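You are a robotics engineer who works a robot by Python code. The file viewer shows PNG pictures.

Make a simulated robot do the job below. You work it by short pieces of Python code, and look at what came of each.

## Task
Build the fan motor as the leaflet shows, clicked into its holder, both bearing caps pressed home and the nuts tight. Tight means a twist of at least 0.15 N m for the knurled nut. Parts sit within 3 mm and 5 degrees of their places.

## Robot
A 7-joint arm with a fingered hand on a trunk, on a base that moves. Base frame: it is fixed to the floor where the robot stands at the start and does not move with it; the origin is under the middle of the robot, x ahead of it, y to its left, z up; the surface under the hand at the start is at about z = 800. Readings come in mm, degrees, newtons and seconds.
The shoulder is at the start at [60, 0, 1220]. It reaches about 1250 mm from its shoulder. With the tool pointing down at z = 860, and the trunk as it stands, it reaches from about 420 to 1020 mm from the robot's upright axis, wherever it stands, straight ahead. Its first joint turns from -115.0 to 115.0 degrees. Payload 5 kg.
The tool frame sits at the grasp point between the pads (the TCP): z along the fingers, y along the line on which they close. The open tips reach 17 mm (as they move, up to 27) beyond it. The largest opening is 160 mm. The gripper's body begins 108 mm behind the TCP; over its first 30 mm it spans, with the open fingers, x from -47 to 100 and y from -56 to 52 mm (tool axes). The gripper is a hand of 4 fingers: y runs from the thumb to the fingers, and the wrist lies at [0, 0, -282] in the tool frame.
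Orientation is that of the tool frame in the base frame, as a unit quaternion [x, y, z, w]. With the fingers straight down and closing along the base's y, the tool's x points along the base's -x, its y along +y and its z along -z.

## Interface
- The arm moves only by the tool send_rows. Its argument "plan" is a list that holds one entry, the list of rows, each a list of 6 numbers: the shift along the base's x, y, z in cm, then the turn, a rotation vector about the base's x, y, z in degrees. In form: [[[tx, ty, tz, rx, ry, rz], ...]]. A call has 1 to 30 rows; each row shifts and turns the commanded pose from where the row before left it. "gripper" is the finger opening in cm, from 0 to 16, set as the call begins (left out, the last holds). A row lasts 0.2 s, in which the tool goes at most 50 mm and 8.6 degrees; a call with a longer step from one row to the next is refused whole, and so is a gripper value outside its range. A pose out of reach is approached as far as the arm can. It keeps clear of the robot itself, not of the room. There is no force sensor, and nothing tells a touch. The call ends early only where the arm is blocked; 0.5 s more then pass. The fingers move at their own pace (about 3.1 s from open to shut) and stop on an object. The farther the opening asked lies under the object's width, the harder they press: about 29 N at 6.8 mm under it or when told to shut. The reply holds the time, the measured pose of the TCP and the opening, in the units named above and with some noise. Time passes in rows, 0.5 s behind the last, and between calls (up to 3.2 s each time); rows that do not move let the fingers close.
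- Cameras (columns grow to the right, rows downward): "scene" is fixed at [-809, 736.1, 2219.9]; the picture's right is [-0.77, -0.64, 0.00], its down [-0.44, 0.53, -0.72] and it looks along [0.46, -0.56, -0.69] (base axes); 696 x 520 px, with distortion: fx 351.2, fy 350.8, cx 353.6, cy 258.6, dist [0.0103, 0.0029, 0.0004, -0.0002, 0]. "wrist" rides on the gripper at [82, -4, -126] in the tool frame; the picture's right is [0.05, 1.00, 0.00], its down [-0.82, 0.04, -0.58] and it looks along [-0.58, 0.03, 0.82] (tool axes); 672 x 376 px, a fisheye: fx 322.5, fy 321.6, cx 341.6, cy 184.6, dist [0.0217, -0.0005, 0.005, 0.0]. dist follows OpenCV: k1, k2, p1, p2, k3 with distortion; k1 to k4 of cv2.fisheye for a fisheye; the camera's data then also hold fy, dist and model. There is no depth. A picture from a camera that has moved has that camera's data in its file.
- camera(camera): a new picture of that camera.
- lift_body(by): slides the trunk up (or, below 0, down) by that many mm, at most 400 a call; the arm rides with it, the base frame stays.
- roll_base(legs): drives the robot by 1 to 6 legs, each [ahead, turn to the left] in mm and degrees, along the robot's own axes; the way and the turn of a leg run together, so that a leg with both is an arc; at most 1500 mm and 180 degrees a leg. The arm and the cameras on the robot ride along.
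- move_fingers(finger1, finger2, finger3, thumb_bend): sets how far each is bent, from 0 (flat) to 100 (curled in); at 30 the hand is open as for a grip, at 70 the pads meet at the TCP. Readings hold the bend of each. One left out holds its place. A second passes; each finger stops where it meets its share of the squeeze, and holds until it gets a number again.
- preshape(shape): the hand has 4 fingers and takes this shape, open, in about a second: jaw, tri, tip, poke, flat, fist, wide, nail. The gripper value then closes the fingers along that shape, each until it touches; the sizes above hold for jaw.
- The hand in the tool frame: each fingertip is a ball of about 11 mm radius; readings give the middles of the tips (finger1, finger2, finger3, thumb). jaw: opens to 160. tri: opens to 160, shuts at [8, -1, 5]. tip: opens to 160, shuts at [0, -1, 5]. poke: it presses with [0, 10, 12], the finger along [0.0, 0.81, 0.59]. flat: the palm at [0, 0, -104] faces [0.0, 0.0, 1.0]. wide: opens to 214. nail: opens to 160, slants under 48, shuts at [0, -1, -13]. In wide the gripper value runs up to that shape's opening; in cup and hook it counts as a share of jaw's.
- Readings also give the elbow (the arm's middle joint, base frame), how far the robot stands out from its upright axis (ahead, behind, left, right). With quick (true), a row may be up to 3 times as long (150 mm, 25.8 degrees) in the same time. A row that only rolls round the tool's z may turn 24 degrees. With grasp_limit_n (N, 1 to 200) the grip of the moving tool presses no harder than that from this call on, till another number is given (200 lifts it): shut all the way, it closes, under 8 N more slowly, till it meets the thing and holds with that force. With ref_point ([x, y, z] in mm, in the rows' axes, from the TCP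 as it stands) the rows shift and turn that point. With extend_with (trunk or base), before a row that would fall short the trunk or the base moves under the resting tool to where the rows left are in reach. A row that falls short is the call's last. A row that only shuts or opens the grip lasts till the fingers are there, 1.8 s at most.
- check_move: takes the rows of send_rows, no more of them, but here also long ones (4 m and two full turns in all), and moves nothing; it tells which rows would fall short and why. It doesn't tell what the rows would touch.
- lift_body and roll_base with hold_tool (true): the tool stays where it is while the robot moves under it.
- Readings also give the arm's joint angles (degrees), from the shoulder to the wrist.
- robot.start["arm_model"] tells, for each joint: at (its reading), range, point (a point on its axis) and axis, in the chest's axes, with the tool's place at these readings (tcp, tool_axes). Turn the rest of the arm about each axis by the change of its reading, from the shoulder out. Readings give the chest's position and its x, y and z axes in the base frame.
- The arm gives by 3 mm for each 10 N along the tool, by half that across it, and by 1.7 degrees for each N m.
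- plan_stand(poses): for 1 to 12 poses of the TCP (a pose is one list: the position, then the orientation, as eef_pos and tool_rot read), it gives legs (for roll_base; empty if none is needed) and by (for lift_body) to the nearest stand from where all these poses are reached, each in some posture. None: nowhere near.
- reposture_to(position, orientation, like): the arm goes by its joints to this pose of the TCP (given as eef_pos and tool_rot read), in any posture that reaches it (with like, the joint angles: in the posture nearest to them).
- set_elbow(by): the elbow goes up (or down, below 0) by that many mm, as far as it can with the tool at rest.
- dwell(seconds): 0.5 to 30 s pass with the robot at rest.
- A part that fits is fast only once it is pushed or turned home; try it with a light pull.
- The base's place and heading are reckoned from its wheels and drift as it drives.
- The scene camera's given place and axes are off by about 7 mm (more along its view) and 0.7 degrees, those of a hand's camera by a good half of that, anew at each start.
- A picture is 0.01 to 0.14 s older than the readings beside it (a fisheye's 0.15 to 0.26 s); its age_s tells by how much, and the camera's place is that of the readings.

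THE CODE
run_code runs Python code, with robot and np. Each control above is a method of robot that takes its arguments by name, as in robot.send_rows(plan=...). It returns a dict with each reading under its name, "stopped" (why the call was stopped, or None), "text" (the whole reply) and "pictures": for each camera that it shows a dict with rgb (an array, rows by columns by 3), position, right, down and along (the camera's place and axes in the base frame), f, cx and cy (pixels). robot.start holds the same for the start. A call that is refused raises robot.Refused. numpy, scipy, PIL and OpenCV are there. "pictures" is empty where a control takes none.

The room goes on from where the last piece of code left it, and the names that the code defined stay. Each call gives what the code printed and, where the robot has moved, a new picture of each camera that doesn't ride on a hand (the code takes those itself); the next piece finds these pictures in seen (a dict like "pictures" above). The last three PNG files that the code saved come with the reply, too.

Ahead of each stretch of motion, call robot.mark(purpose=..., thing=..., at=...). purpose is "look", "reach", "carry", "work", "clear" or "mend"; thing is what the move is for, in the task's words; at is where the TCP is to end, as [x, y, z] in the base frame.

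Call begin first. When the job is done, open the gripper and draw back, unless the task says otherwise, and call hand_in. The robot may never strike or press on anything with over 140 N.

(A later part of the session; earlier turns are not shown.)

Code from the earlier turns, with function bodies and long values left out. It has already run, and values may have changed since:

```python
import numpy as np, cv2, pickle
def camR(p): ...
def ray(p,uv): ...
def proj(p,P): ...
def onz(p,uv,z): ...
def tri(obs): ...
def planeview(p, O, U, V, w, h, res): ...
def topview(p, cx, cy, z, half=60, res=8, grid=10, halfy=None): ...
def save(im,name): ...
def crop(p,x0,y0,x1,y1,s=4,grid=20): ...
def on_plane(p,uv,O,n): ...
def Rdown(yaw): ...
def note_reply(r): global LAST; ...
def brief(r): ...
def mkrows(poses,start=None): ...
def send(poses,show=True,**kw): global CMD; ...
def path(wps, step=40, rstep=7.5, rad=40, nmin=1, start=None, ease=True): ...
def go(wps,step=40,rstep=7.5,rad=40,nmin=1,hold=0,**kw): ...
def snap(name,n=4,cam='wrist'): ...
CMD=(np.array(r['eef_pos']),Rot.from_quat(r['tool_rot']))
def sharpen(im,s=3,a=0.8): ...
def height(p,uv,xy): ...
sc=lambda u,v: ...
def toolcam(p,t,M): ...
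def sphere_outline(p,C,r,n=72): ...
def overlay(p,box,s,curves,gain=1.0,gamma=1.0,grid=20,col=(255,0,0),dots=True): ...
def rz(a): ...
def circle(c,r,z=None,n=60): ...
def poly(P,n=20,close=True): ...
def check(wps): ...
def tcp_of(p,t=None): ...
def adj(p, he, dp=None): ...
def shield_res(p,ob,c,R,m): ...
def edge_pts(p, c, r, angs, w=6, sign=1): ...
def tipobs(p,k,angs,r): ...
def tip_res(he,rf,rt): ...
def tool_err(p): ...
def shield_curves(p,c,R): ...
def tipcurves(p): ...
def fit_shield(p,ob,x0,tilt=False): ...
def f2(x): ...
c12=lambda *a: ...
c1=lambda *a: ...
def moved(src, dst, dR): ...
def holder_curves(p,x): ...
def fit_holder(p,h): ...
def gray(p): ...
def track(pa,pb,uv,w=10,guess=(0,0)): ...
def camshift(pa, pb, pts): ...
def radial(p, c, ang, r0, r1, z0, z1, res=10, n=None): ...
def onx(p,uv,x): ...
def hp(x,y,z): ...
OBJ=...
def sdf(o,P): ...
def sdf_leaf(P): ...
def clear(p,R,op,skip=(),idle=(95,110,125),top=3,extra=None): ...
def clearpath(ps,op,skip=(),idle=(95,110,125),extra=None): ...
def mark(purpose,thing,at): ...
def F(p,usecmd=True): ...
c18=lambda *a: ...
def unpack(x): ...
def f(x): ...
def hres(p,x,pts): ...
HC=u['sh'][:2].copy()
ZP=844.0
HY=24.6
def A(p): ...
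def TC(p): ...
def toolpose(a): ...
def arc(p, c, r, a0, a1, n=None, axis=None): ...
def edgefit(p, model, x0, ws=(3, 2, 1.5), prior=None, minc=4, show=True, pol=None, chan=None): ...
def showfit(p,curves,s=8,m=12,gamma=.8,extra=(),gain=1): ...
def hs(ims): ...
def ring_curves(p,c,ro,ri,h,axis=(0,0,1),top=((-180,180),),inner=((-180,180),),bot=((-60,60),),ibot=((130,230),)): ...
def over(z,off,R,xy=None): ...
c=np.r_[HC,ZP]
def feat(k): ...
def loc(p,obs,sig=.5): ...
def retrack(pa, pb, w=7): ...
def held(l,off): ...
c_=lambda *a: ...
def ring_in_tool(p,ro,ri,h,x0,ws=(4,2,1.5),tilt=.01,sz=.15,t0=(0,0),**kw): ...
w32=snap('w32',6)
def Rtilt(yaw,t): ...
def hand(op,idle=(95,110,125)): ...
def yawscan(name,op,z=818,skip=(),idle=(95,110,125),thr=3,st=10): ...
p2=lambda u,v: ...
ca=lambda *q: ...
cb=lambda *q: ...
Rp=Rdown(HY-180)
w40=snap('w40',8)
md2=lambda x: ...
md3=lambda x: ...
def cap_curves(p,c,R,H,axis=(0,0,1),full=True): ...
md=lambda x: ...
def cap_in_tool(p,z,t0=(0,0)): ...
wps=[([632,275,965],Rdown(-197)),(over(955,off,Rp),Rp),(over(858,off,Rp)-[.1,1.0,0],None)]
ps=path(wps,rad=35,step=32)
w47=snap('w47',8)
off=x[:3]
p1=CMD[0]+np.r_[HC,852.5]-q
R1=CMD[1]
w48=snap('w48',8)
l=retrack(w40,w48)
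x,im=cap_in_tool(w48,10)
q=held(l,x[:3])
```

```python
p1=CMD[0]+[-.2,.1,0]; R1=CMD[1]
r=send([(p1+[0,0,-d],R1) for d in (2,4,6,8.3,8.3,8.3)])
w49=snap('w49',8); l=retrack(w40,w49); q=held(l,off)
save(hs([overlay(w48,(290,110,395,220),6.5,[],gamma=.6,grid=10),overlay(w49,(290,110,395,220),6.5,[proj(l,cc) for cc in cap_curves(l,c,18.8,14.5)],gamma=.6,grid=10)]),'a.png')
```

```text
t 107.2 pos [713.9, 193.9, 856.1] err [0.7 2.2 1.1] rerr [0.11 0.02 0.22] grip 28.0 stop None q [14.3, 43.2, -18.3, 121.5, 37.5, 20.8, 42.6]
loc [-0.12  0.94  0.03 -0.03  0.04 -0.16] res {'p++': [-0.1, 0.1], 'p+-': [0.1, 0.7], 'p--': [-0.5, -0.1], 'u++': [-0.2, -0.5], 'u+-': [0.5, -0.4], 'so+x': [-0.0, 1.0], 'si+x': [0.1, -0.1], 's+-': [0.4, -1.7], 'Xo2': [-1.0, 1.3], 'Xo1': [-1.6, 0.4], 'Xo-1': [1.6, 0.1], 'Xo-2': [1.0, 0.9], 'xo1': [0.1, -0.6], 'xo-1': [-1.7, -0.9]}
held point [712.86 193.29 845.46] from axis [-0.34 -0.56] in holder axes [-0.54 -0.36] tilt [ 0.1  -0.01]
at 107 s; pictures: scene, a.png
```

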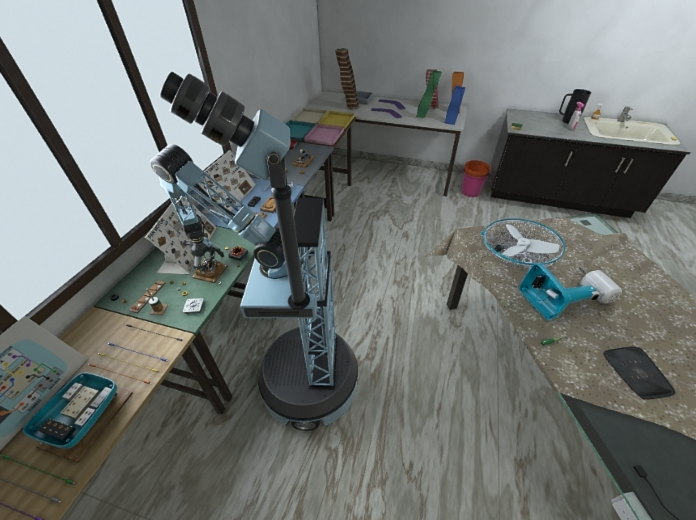

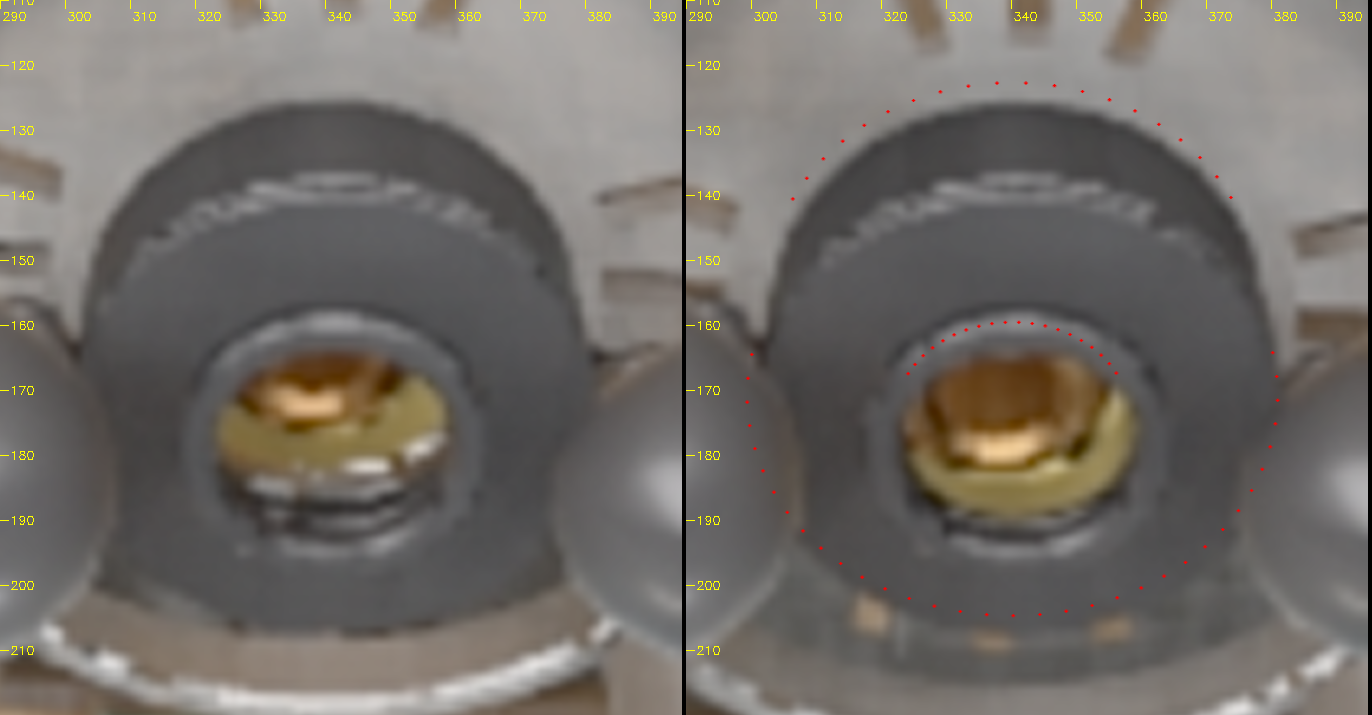

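```python
mark('work','press the rear bearing cap home',CMD[0]+[0,0,-2])
p1,R1=CMD; pz=p1
r=send([(p1+[.2,.3,-d],R1) for d in (2,4,6,6,6)],grasp_limit_n=20); print(r['fingertips'])
w50=snap('w50',8); l=retrack(w40,w50); q=held(l,off)
save(hs([overlay(w49,(290,110,395,220),6.5,[],gamma=.6,grid=10),overlay(w50,(290,110,395,220),6.5,[proj(l,cc) for cc in cap_curves(l,c,18.8,14.5)],gamma=.6,grid=10)]),'a.png')
```

```text
t 108.3 pos [713.1, 193.7, 853.0] err [-0.3  1.7  4. ] rerr [ 0.25 -0.06  0.22] grip 28.8 stop None q [14.6, 43.5, -18.0, 121.3, 37.6, 20.7, 42.4]
[[30.1, 94.6, 5.0], [0.6, 24.7, -12.3], [-29.2, 95.1, 4.6], [-0.8, -28.1, -13.9]]
loc [-0.34  0.01  0.63 -0.13  0.06 -0.03] res {'p++': [-0.2, 0.1], 'p+-': [0.2, 0.5], 'u++': [-0.2, -1.1], 'u+-': [0.4, -0.4], 'so+x': [-0.3, 1.0], 'si+x': [0.1, -0.3], 's+-': [0.4, -1.5], 'Xo2': [-1.1, 1.1], 'Xo1': [-1.5, 0.4], 'Xo-1': [1.6, 0.6], 'Xo-2': [1.0, 1.0], 'xo1': [0.3, -1.1], 'xo-1': [-5.2, -0.5]}
held point [713.01 193.63 843.88] from axis [-0.19 -0.21] in holder axes [-0.26 -0.12] tilt [ 0.06 -0.07]
at 108 s; pictures: scene, a.png
```

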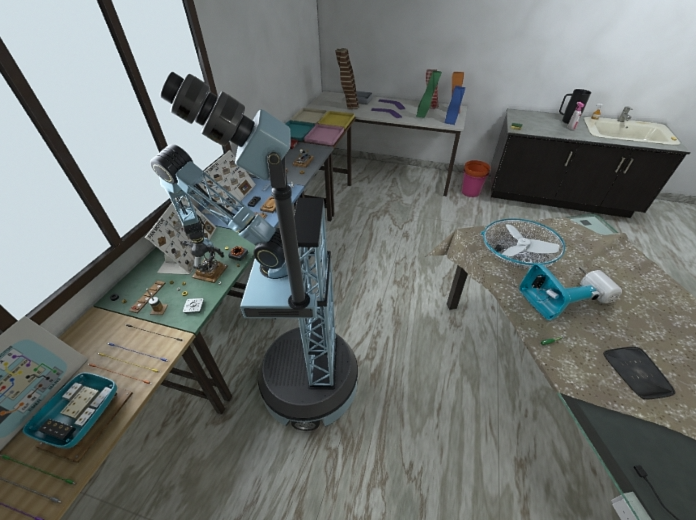

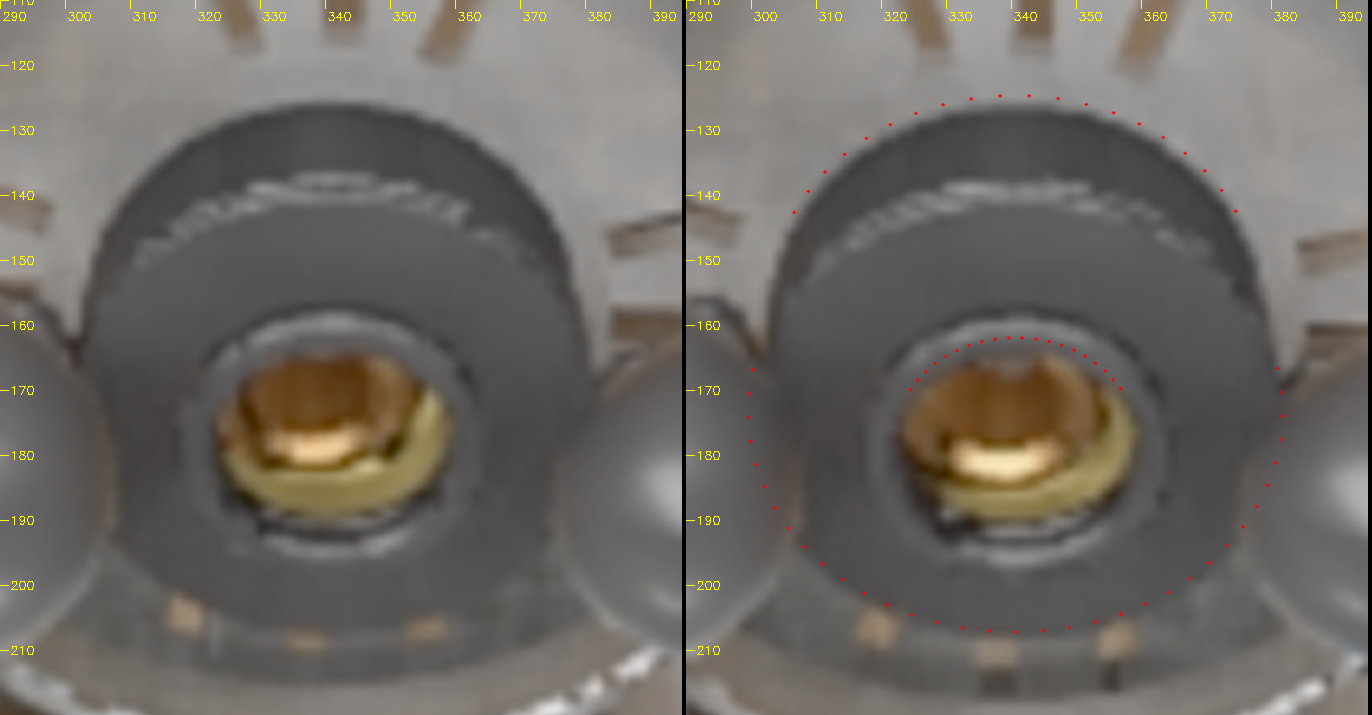

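```python
p1,R1=CMD
r=send([(p1+[0,0,-d],R1) for d in (2,3.5,3.5,3.5)])
w51=snap('w51',8); l=retrack(w40,w51); q=held(l,off)
im1=overlay(w51,(290,110,395,220),6.5,[proj(l,cc) for cc in cap_curves(l,c,18.8,14.5)],gamma=.6,grid=10)
mark('work','light pull on the rear bearing cap',p1+[0,0,7])
r=send([(p1+[0,0,d],R1) for d in (0,4,7,7,7)])
w52=snap('w52',8); l=retrack(w40,w52); q=held(l,off)
save(hs([im1,overlay(w52,(290,110,395,220),6.5,[proj(l,cc) for cc in cap_curves(l,c,18.8,14.5)],gamma=.6,grid=10)]),'a.png')
```

```text
t 109.2 pos [713.3, 193.1, 852.3] err [-0.1  1.1  6.8] rerr [ 0.25 -0.06  0.22] grip 29.9 stop None q [14.8, 43.5, -17.9, 121.3, 37.7, 20.6, 42.3]
loc [-0.38  0.05  0.65 -0.1   0.1  -0.13] res {'p++': [-0.0, 0.1], 'p+-': [-0.1, 0.6], 'p--': [-0.2, 0.7], 'u++': [-0.0, -0.7], 'u+-': [0.3, -0.4], 'so+x': [-0.2, 0.1], 'si+x': [0.1, 0.5], 's+-': [0.5, -1.9], 'Xo2': [-1.2, 0.9], 'Xo1': [-1.5, 0.1], 'Xo-1': [1.6, 0.1], 'Xo-2': [0.8, 0.8], 'xo1': [0.3, -0.7], 'xo-1': [-4.7, -5.7]}
held point [713.04 193.4  843.29] from axis [-0.16 -0.44] in holder axes [-0.33 -0.34] tilt [ 0.07 -0.13]
t 110.3 pos [712.9, 192.7, 854.4] err [-0.5  0.7 -1.6] rerr [-0.05  0.22  0.22] grip 26.7 stop None q [14.3, 43.3, -18.3, 121.4, 37.5, 20.9, 42.6]
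loc [-0.17  0.53 -0.2  -0.01  0.04 -0.17] res {'p++': [-0.1, 0.1], 'p+-': [0.1, 0.6], 'p--': [-0.2, -0.1], 'u++': [-0.1, -0.5], 'u+-': [0.5, -0.6], 'so+x': [-0.1, 0.9], 'si+x': [0.1, -0.1], 's+-': [0.6, -1.7], 'Xo2': [-1.0, 1.2], 'Xo1': [-1.5, 0.2], 'Xo-1': [1.7, 0.7], 'Xo-2': [1.0, 0.9], 'xo1': [0.0, -0.8], 'xo-1': [-1.2, -1.1]}
held point [713.05 193.39 844.76] from axis [-0.15 -0.45] in holder axes [-0.32 -0.35] tilt [ 0.17 -0.  ]
at 110 s; pictures: scene, a.png
```

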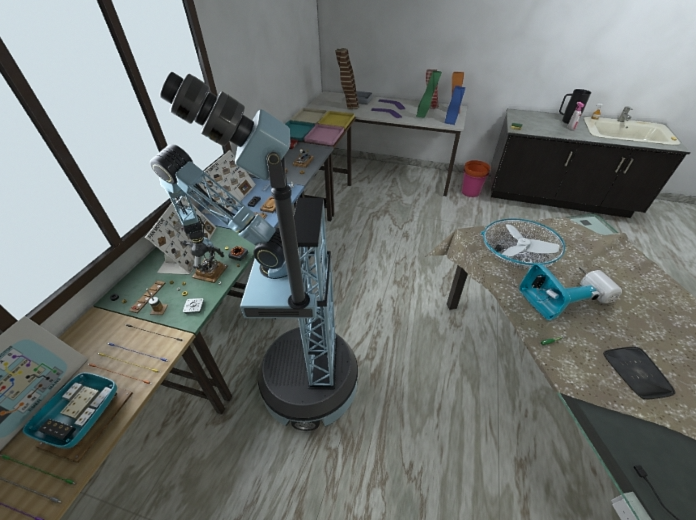

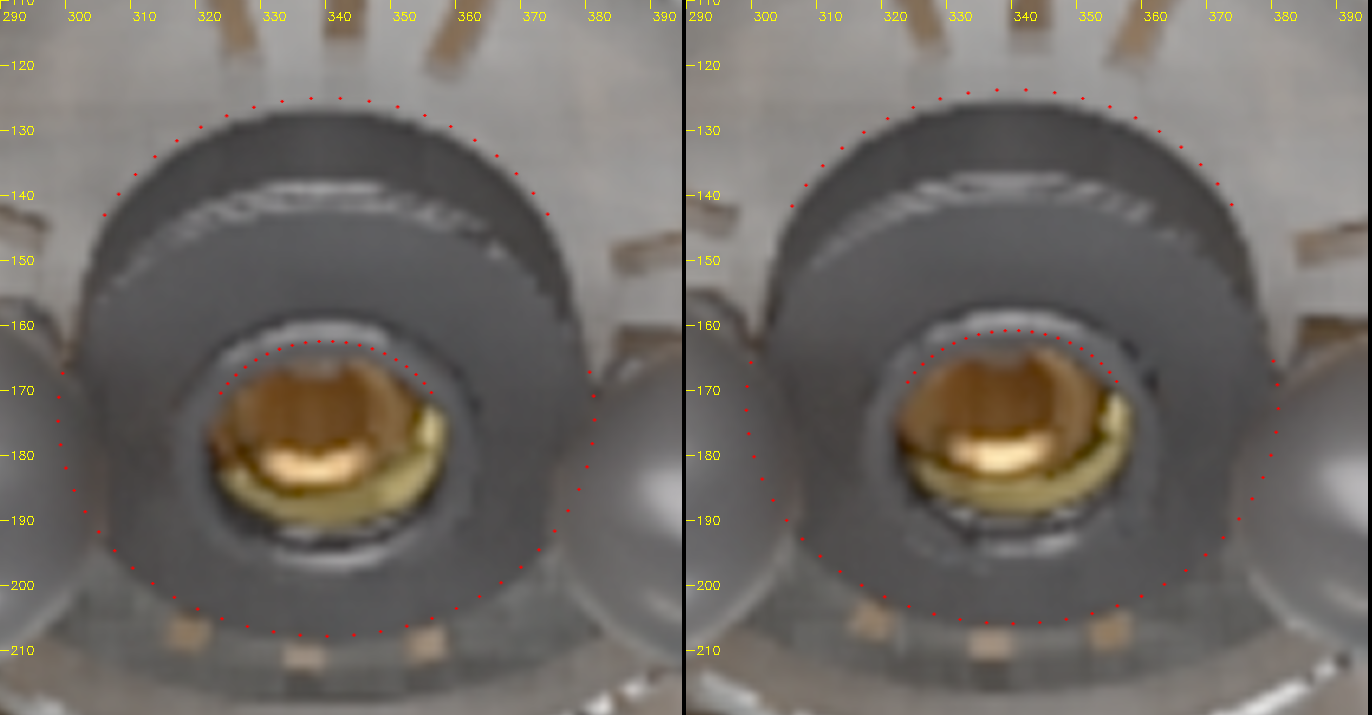

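```python
p1,R1=CMD
r=send([(p1+[0,0,1.7],R1)]*3)
w53=snap('w53',8); l=retrack(w40,w53); q=held(l,off)
for w in (w50,w51,w52,w53):
    l=w['loc']; x=edgefit(l,lambda x:[arc(l,[HC[0],HC[1],x[0]],18.8,-55,55)],[ZP+1],ws=(3,1.5),pol=[1])
save(overlay(w53,(290,110,395,220),6.5,[proj(l,cc) for cc in cap_curves(l,c,18.8,14.5)],gamma=.6,grid=10),'a.png')
```

```text
t 111.0 pos [713.2, 193.4, 855.4] err [-0.2  1.4 -2.3] rerr [-0.05  0.22  0.22] grip 25.0 stop None q [14.3, 43.2, -18.4, 121.4, 37.4, 21.0, 42.7]
loc [-0.41  0.69  0.34 -0.02  0.03 -0.1 ] res {'p++': [-0.1, 0.0], 'p+-': [0.1, 0.6], 'u++': [-0.1, -0.4], 'u+-': [0.3, -0.4], 'so+x': [-0.2, 0.7], 'si+x': [0.0, -0.1], 's+-': [0.5, -1.6], 'Xo2': [-1.0, 1.2], 'Xo1': [-1.4, 0.2], 'Xo-1': [1.5, 0.3], 'Xo-2': [0.8, 0.9], 'xo1': [0.0, -0.6], 'xo-1': [-1.6, -0.9]}
held point [713.11 193.34 845.41] from axis [-0.09 -0.5 ] in holder axes [-0.29 -0.42] tilt [0.19 0.06]
fit [845.82] sd [0.13] used 18/18 rms 0.21
fit [846.] sd [0.12] used 18/18 rms 0.14
fit [845.95] sd [0.11] used 18/18 rms 0.13
fit [845.92] sd [0.12] used 18/18 rms 0.15
at 111 s; pictures: scene, a.png
```

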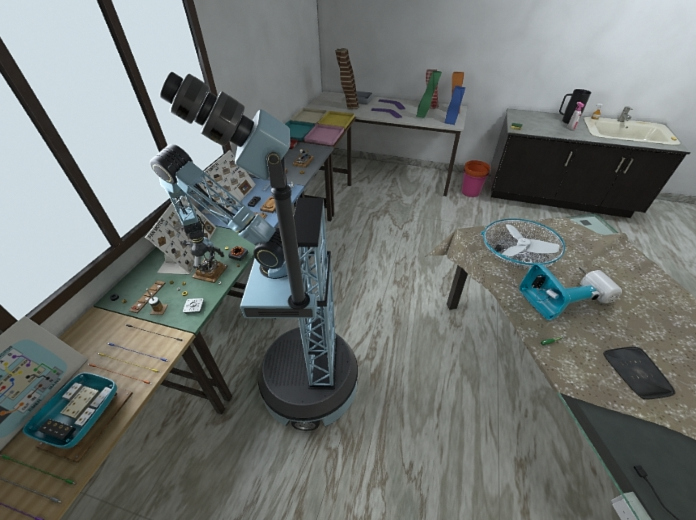

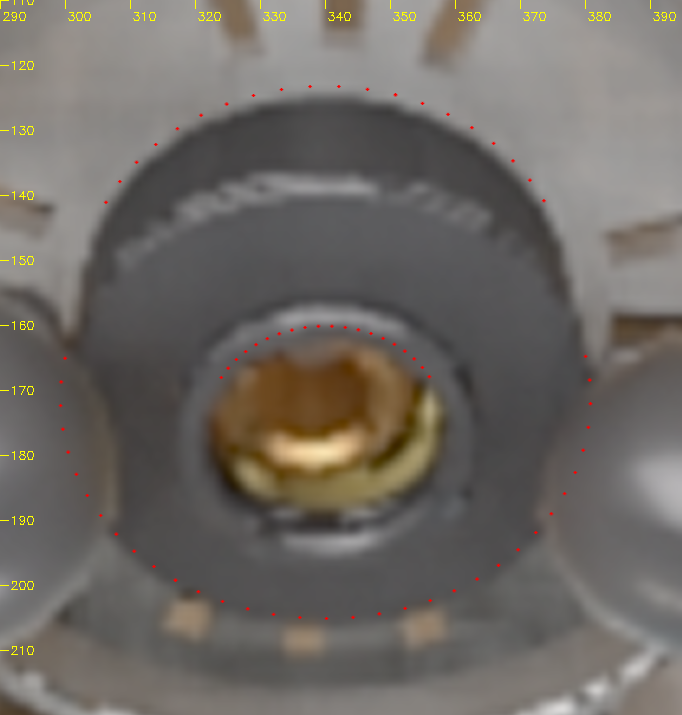

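```python
p1,R1=CMD
mark('clear','rear bearing cap',p1+[0,0,25])
ps=[(p1+[0,0,-1.2],R1)]*2+[(p1+[0,0,d],R1) for d in (0,8,22)]
r=send(ps,gripper=4.0)
Rg=Rdown(-206); G=np.array([593.5,211.5,807.5])-[.2,1.0,0]; p0=CMD[0]
wps=[(np.r_[p0[:2],950],None),([600,210,950],Rdown(-200)),(G+[0,0,70],Rg),(G,None)]
ps=path(wps,rad=35,step=32); print(len(ps),clearpath(ps,26,skip=('spacerA',),idle=(124,)))
mark('reach','white spacer',G)
r=send(ps+[ps[-1]]*2,gripper=2.4); print(r['fingertips'])
w54=snap('w54',8); a=A(w54)
SP=(7.55,4.2,10.2)
md=lambda x:ring_curves(a,[x[0],x[1],800+x[2]],SP[0],SP[1],x[2],top=((-180,180),),inner=((-180,180),),ibot=(),bot=((-60,60),))
x=edgefit(a,md,[593.5,211.5,10.2],ws=(6,3,1.5)); e,Rt=toolpose(a); t_=Rt.inv().apply([x[0],x[1],800]-e); print(e,t_)
save(showfit(a,md(x),8,35,gamma=1,extra=tipcurves(w54)),'a.png'); save(overlay(a,(0,0,672,376),2,[],gamma=.8,grid=40),'b.png')
```

```text
t 112.5 pos [713.9, 193.0, 878.9] err [ 0.5  1.  -0.8] rerr [-0.02  0.11  0.22] grip 39.3 stop None q [12.7, 40.9, -20.5, 121.9, 36.0, 23.1, 44.0]
14 [(7.9, 'hbase'), (11.0, 'stud1'), (14.4, 'stud0'), (15.7, 'stud3'), (18.2, 'stud2')]
t 116.0 pos [592.8, 210.4, 806.6] err [-0.5 -0.1 -0.9] rerr [ 0.09 -0.14  0.12] grip 24.6 stop None q [21.6, 44.1, -3.0, 135.3, 76.7, 2.2, 56.3]
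[[30.1, 125.4, -15.2], [0.1, 22.5, -11.8], [-29.8, 124.0, -15.0], [0.5, -24.7, -14.7]]
fit [592.79 210.33  10.74] sd [0.05 0.05 0.1 ] used 134/140 rms 0.51
[593.27745852 210.70233806 806.86421394] [-0.27889281  0.55922471  6.86291024]
at 116 s; pictures: scene, a.png, b.png
```

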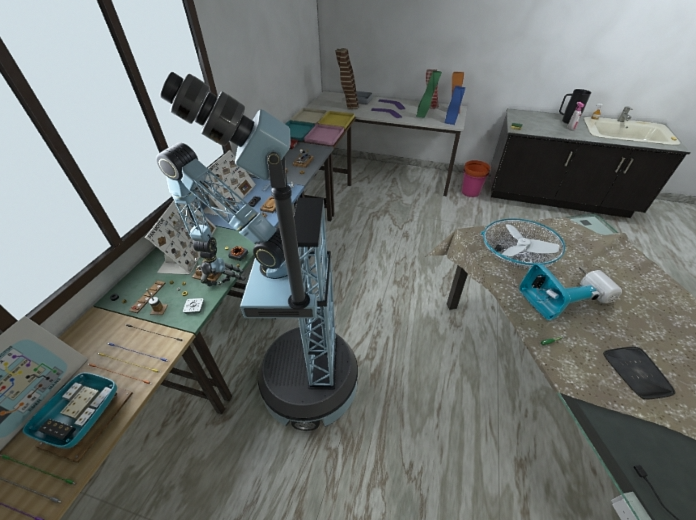

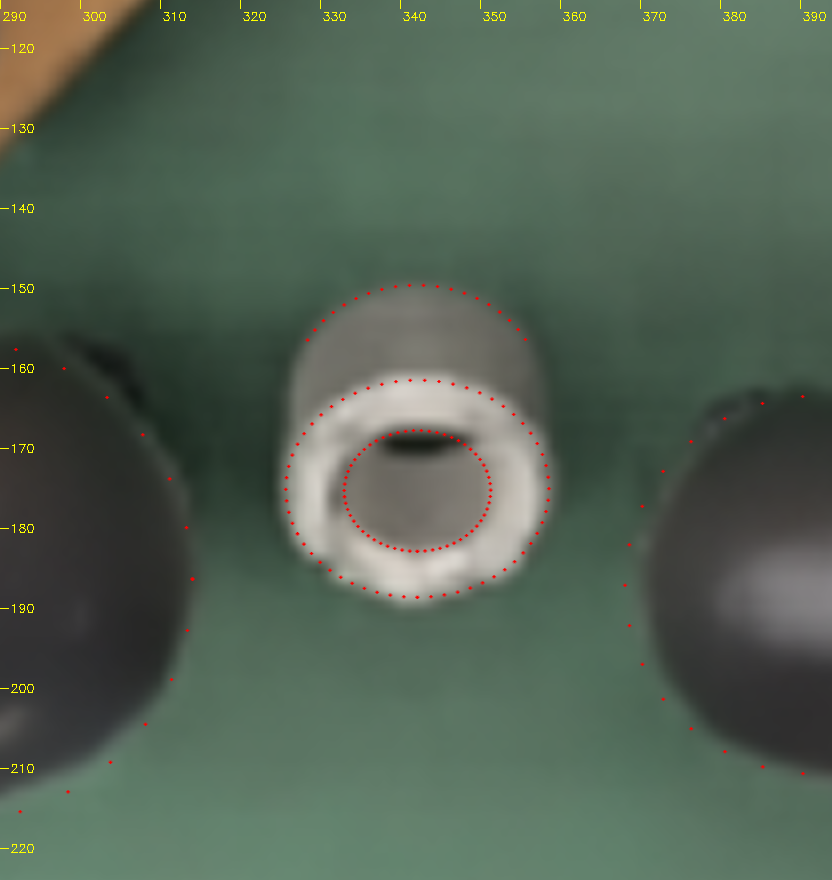

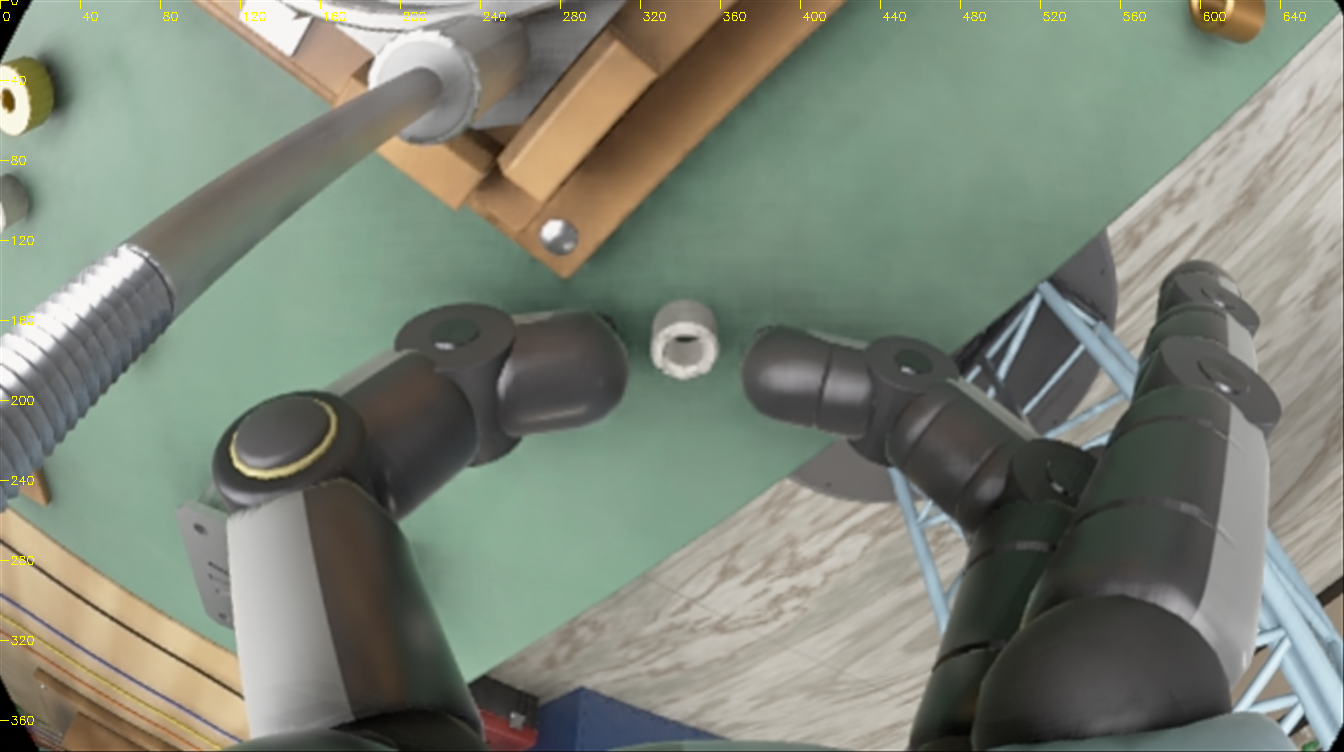

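```python
p1,R1=CMD
r=send([(p1,R1)]*5,gripper=0,grasp_limit_n=5); print(r['fingertips'],r['bend'])
w55=snap('w55',4)
mark('carry','white spacer',[*HC,863])
r=send([(p1+[0,0,d],R1) for d in (5,13,21,29,35,35)]); print(r['fingertips'],r['bend'])
w56=snap('w56',6)
SPC=dict(top=((-55,55),(150,210)),inner=((-60,60),),ibot=(),bot=((-65,65),))
x,off,im0=ring_in_tool(w55,7.55,4.2,10.7,[0,-.5,-3.7],tilt=8,**SPC)
x,off,im=ring_in_tool(w56,7.55,4.2,10.7,[0,-.5,-3.7],tilt=8,**SPC); save(hs([im0,im]),'a.png')
```

```text
t 118.0 pos [592.4, 210.5, 806.9] err [-0.9  0.  -0.6] rerr [ 0.09 -0.14  0.12] grip 6.8 stop None q [21.5, 44.1, -3.1, 135.3, 76.7, 2.3, 56.4]
[[30.0, 107.2, -0.9], [-0.2, 13.5, -12.6], [-30.5, 104.1, 1.2], [0.5, -17.6, -13.7]] [17.0, 73.0, 19.0, 58.0]
t 119.4 pos [593.2, 211.3, 842.3] err [-0.1  0.8 -0.2] rerr [ 0.2  -0.16  0.23] grip 6.8 stop None q [9.5, 40.5, -16.2, 136.5, 69.4, 11.4, 65.7]
[[29.9, 100.4, 1.9], [-0.2, 13.5, -12.6], [-31.3, 100.3, 1.8], [0.5, -17.6, -13.7]] [22.0, 73.0, 22.0, 58.0]
fit [-0.07 -1.66 -3.8   1.56 -1.13] sd [0.16 0.05 0.25 0.38 0.64] used 66/69 rms 0.33
bottom in tool [-0.36 -1.45  6.9 ]
fit [ 0.01 -1.76 -3.71  1.95 -1.99] sd [0.1  0.06 0.15 0.43 0.58] used 66/69 rms 0.35
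bottom in tool [-0.35 -1.39  6.98]
at 119 s; pictures: scene, a.png
```

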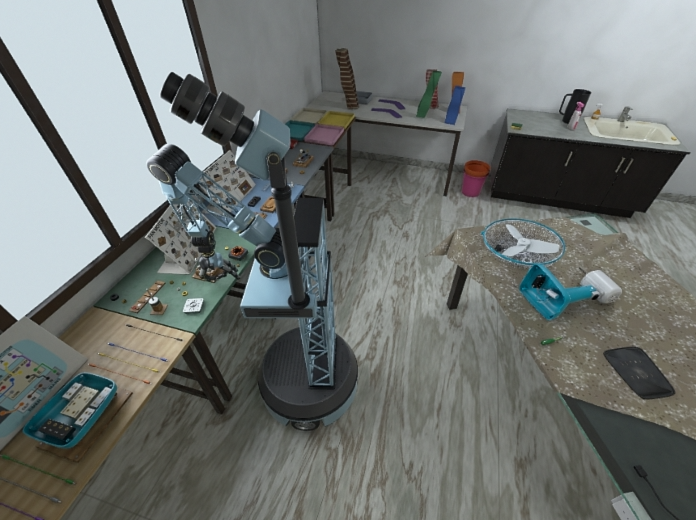

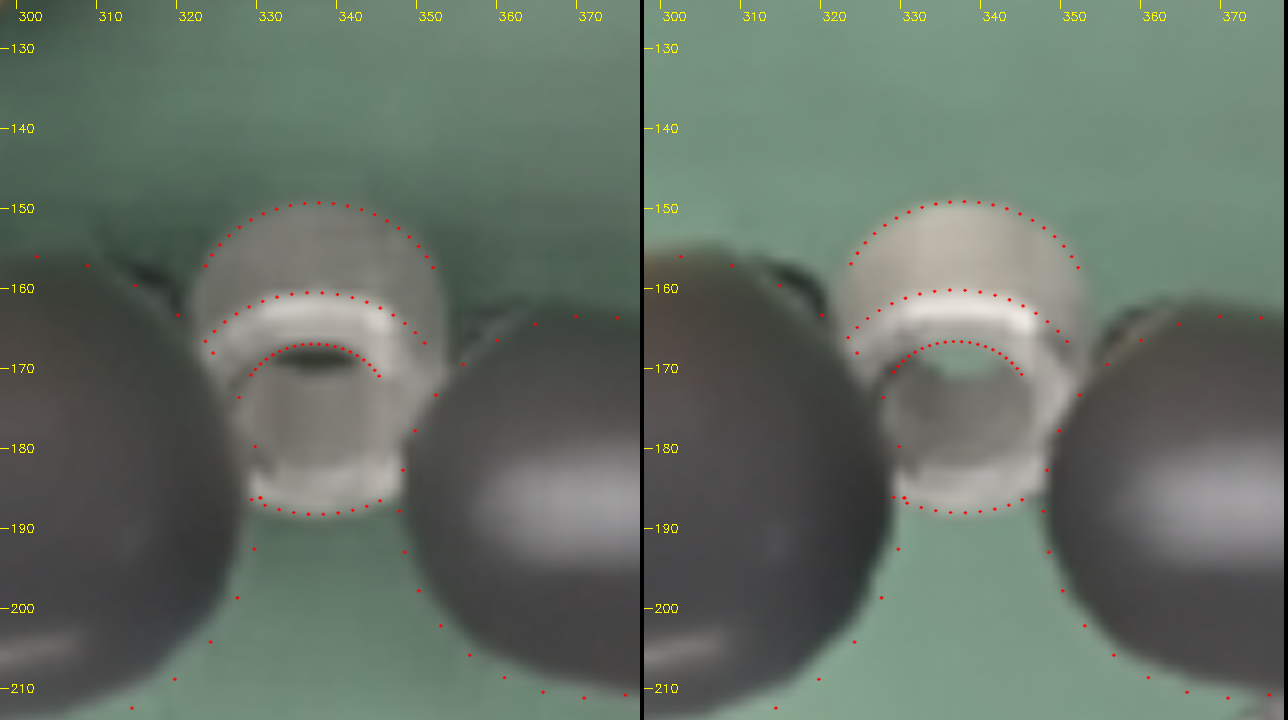

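```python
del OBJ['spacerA']; CT=861.5
wps=[([600,210,965],Rdown(-192)),(over(957,off,Rp),Rp),(over(CT+3.3,off,Rp)-[.2,1.0,0],None)]
ps=path(wps,rad=35,step=32); print(len(ps),clearpath(ps,8,idle=(100,)))
r=send(ps+[ps[-1]]*2)
w57=snap('w57',8); w40['obs'].pop('xo-1',None); l=retrack(w40,w57)
x,off2,im=ring_in_tool(w57,7.55,4.2,10.7,[0,-1.6,-3.7],tilt=8,ws=(1.5,1.2),**SPC); q=held(l,off)
save(overlay(l,(285,105,395,215),10,[proj(l,circle(np.r_[HC,CT],8.3)),proj(l,circle(np.r_[HC,CT-1.5],18.8))],gamma=.7,grid=10),'a.png')
```

```text
13 [(14.0, 'stud1'), (14.4, 'stud3'), (16.5, 'stud0'), (16.9, 'stud2'), (19.5, 'post1')]
t 122.6 pos [713.6, 192.5, 871.3] err [-0.3  0.8 -0.5] rerr [ 0.22  0.05 -0.  ] grip 6.8 stop None q [12.2, 42.0, -21.1, 121.8, 39.1, 22.9, 41.2]
loc [ 0.49  1.53  0.22 -0.02  0.03 -0.02] res {'p++': [-0.1, -0.0], 'p+-': [-0.1, 0.4], 'p--': [-0.5, -1.4], 'u++': [-0.2, -0.7], 'u+-': [0.5, -0.1], 'si+x': [0.2, 0.6], 's+-': [0.2, -1.4], 'Xo2': [-0.7, 0.5], 'Xo1': [-1.1, 0.8], 'Xo-1': [1.3, 0.1], 'Xo-2': [0.4, 0.5], 'xo1': [0.0, -1.1]}
fit [ 1.44 -1.76 -6.01  0.61 -1.34] sd [0.33 0.06 0.53 0.39 0.58] used 68/69 rms 0.23
bottom in tool [ 1.33 -1.51  4.69]
held point [713.4  195.24 864.1 ] from axis [0.2  1.39] in holder axes [0.76 1.18] tilt [ 0.05 -0.18]
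at 123 s; pictures: scene, a.png
```

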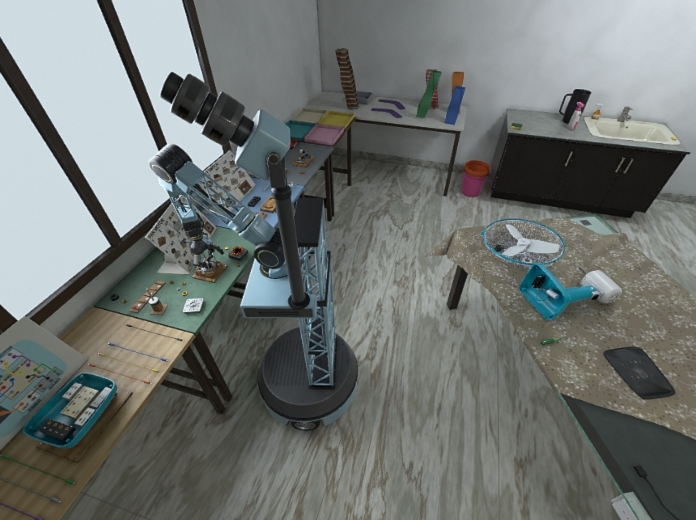

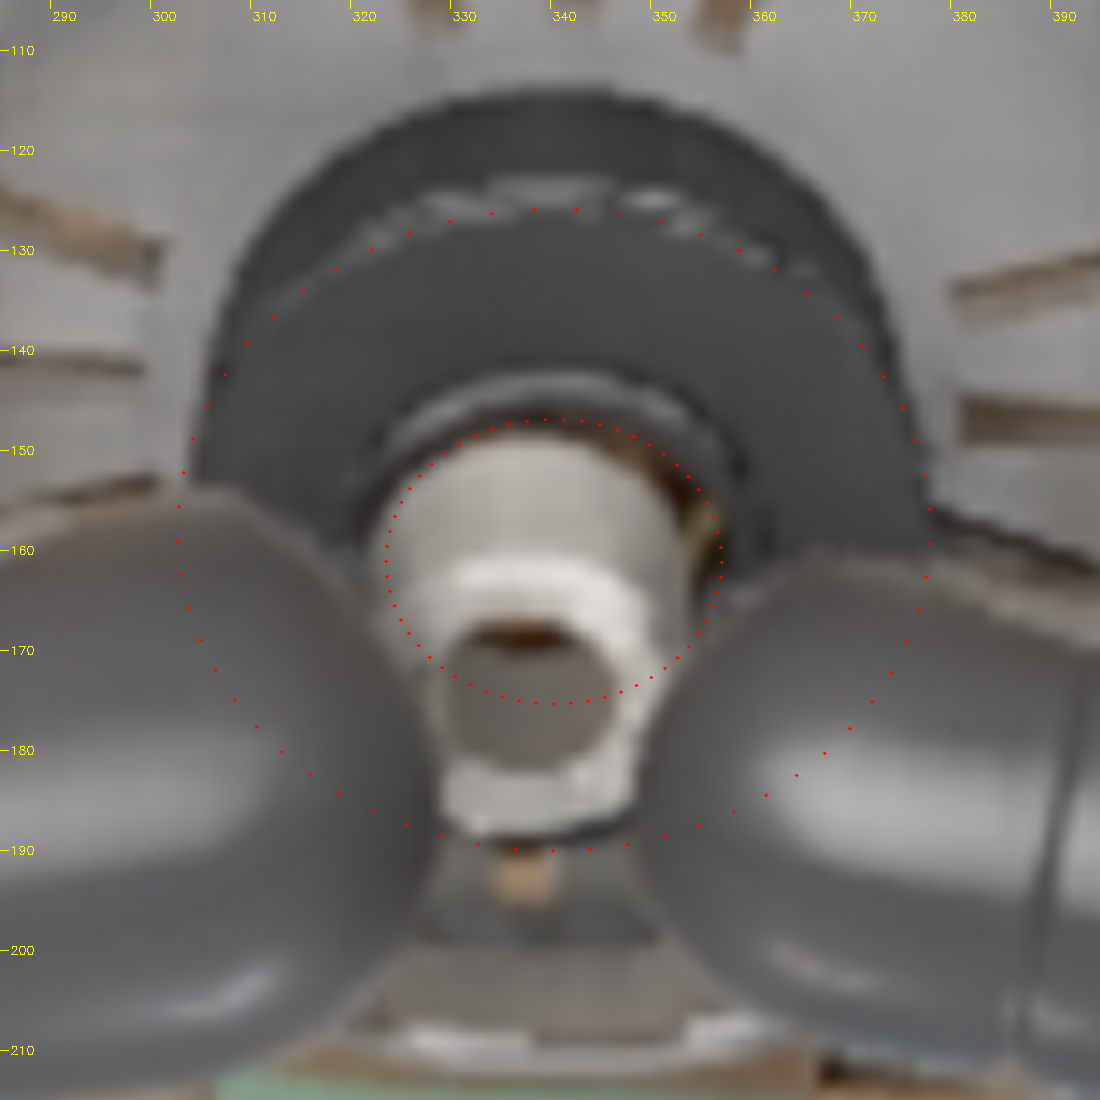

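```python
p1=CMD[0]+hp(-.3,0,CT+1.0)-q; R1=CMD[1]
r=send([(p1+[0,0,.8],R1),(p1,R1),(p1,R1),(p1,R1)])
w58=snap('w58',8); l=retrack(w40,w58); q=held(l,off)
save(overlay(l,(305,125,375,195),12,[proj(l,circle(np.r_[HC,CT],8.3))],gamma=.7,grid=10),'a.png')
```

```text
t 123.5 pos [713.7, 191.7, 870.2] err [0.3 1.5 0. ] rerr [ 0.36 -0.04 -0.  ] grip 6.8 stop None q [12.5, 42.1, -20.9, 121.8, 39.2, 22.7, 40.9]
loc [ 0.13  0.38  0.22 -0.04 -0.03 -0.09] res {'p++': [0.2, 0.0], 'p+-': [-0.1, 0.6], 'p--': [-0.6, -0.6], 'u++': [-0.2, -0.5], 'u+-': [0.3, -0.1], 'so+x': [-0.1, 3.0], 'si+x': [0.3, -0.0], 's+-': [0.2, -1.3], 'Xo2': [-0.4, 0.9], 'Xo1': [-1.1, 0.5], 'Xo-1': [1.5, -0.2], 'Xo-2': [0.8, 0.5], 'xo1': [-0.2, -2.9]}
held point [712.91 192.76 862.86] from axis [-0.29 -1.09] in holder axes [-0.71 -0.87] tilt [ 0.01 -0.3 ]
at 124 s; pictures: scene, a.png
```

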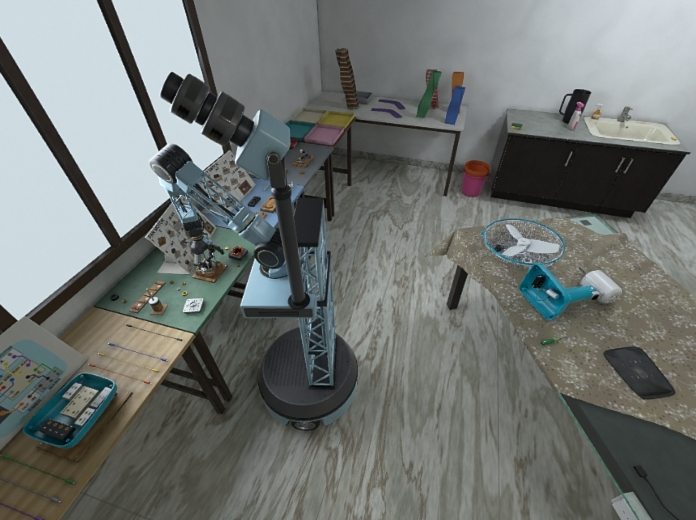

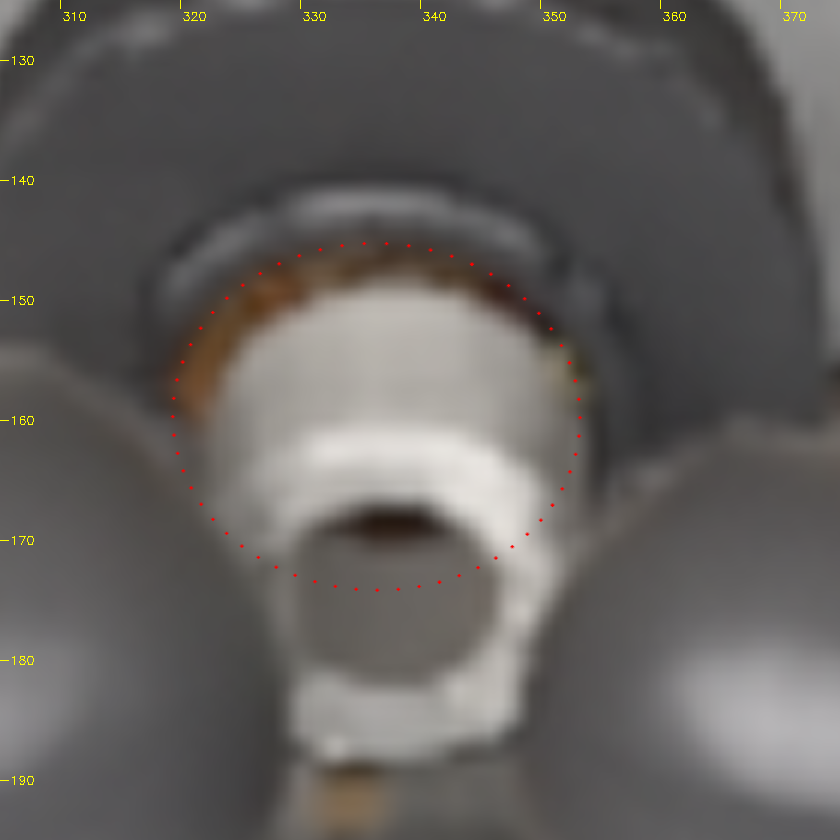

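```python
p1=CMD[0]+rz(HY)@np.array([.35,.65,0]); R1=CMD[1]
r=send([(p1+[0,0,-d],R1) for d in (0,.6,2.5,4.5,6,6,6)])
w59=snap('w59',8); l=retrack(w40,w59); q=held(l,off)
save(hs([overlay(w58,(305,125,375,195),9,[],gamma=.7,grid=10),overlay(l,(305,125,375,195),9,[proj(l,circle(np.r_[HC,CT],8.3))],gamma=.7,grid=10)]),'a.png')
```

```text
t 125.0 pos [714.1, 191.5, 862.9] err [ 0.6  0.6 -1.3] rerr [ 0.34  0.07 -0.  ] grip 7.5 stop None q [13.0, 42.6, -20.3, 121.7, 39.6, 22.1, 40.6]
loc [ 0.16 -0.1   1.11 -0.07  0.04 -0.04] res {'p++': [-0.0, -0.1], 'p+-': [-0.4, 0.6], 'p--': [-0.6, -0.2], 'u++': [-0.0, -1.0], 'u+-': [0.4, -0.1], 'so+x': [-0.6, 2.7], 'si+x': [0.3, 0.4], 's+-': [0.5, -1.4], 'Xo2': [-0.8, 0.5], 'Xo1': [-0.9, 0.5], 'Xo-1': [1.4, -0.5], 'Xo-2': [0.8, 0.5], 'xo1': [0.1, -1.4]}
held point [712.73 192.97 857.05] from axis [-0.47 -0.87] in holder axes [-0.79 -0.6 ] tilt [ 0.1  -0.26]
at 125 s; pictures: scene, a.png
```

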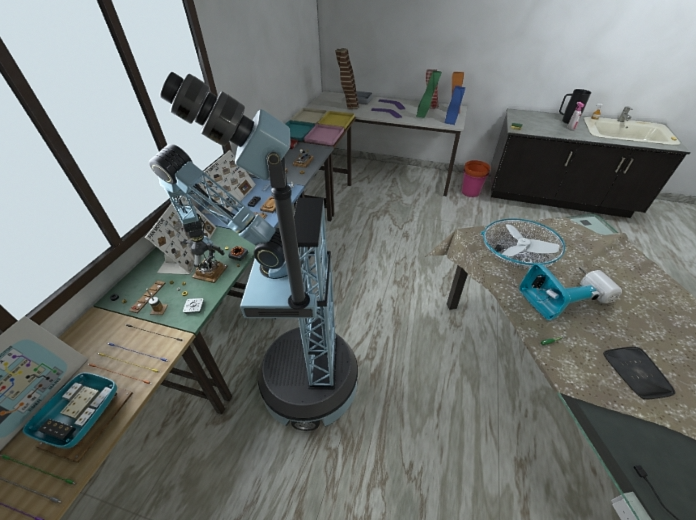

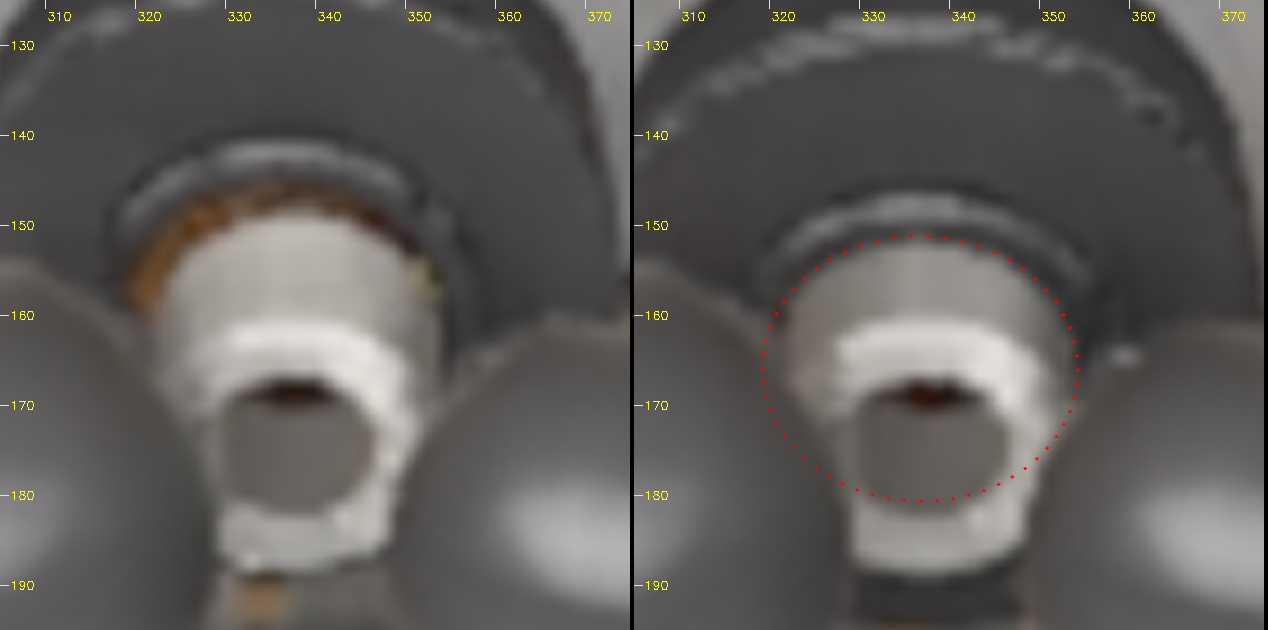

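```python
mark('clear','white spacer',CMD[0]+[0,0,15])
p1,R1=CMD
r=send([(p1+[0,0,d],R1) for d in (0.1,.3,1.5,6,15,15,15)],gripper=2.4)
w60=snap('w60',8); l=retrack(w40,w60)
md=lambda x:ring_curves(l,x[:3],7.55,4.2,10.7,top=((-180,180),),inner=((-180,180),),ibot=(),bot=())
x=edgefit(l,md,[*HC,866],prior=lambda y:(y[:2]-HC)/.5)
save(hs([showfit(l,md(x),7,35),overlay(w32,(100,0,300,175),4,[],gamma=.9)]),'a.png')
```

```text
t 127.8 pos [712.4, 191.0, 877.9] err [-1.1  0.1 -1.3] rerr [ 0.36 -0.04 -0.  ] grip 24.1 stop None q [11.8, 41.2, -21.8, 122.0, 38.6, 23.5, 41.5]
loc [ 1.08  1.71  0.29 -0.09 -0.01  0.14] res {'p+-': [-0.5, 0.5], 'u++': [-0.0, -0.7], 'u+-': [0.1, 0.1], 'si+x': [-0.1, 0.3], 's+-': [-0.1, -1.1], 'Xo2': [-0.3, 0.3], 'Xo1': [-1.0, 0.1], 'Xo-1': [1.5, -0.1], 'Xo-2': [0.5, 0.4], 'xo1': [3.0, -0.3]}
fit [716.88 194.88 874.75] sd [0.27 0.15 0.49] used 118/120 rms 0.37
at 128 s; pictures: scene, a.png
```

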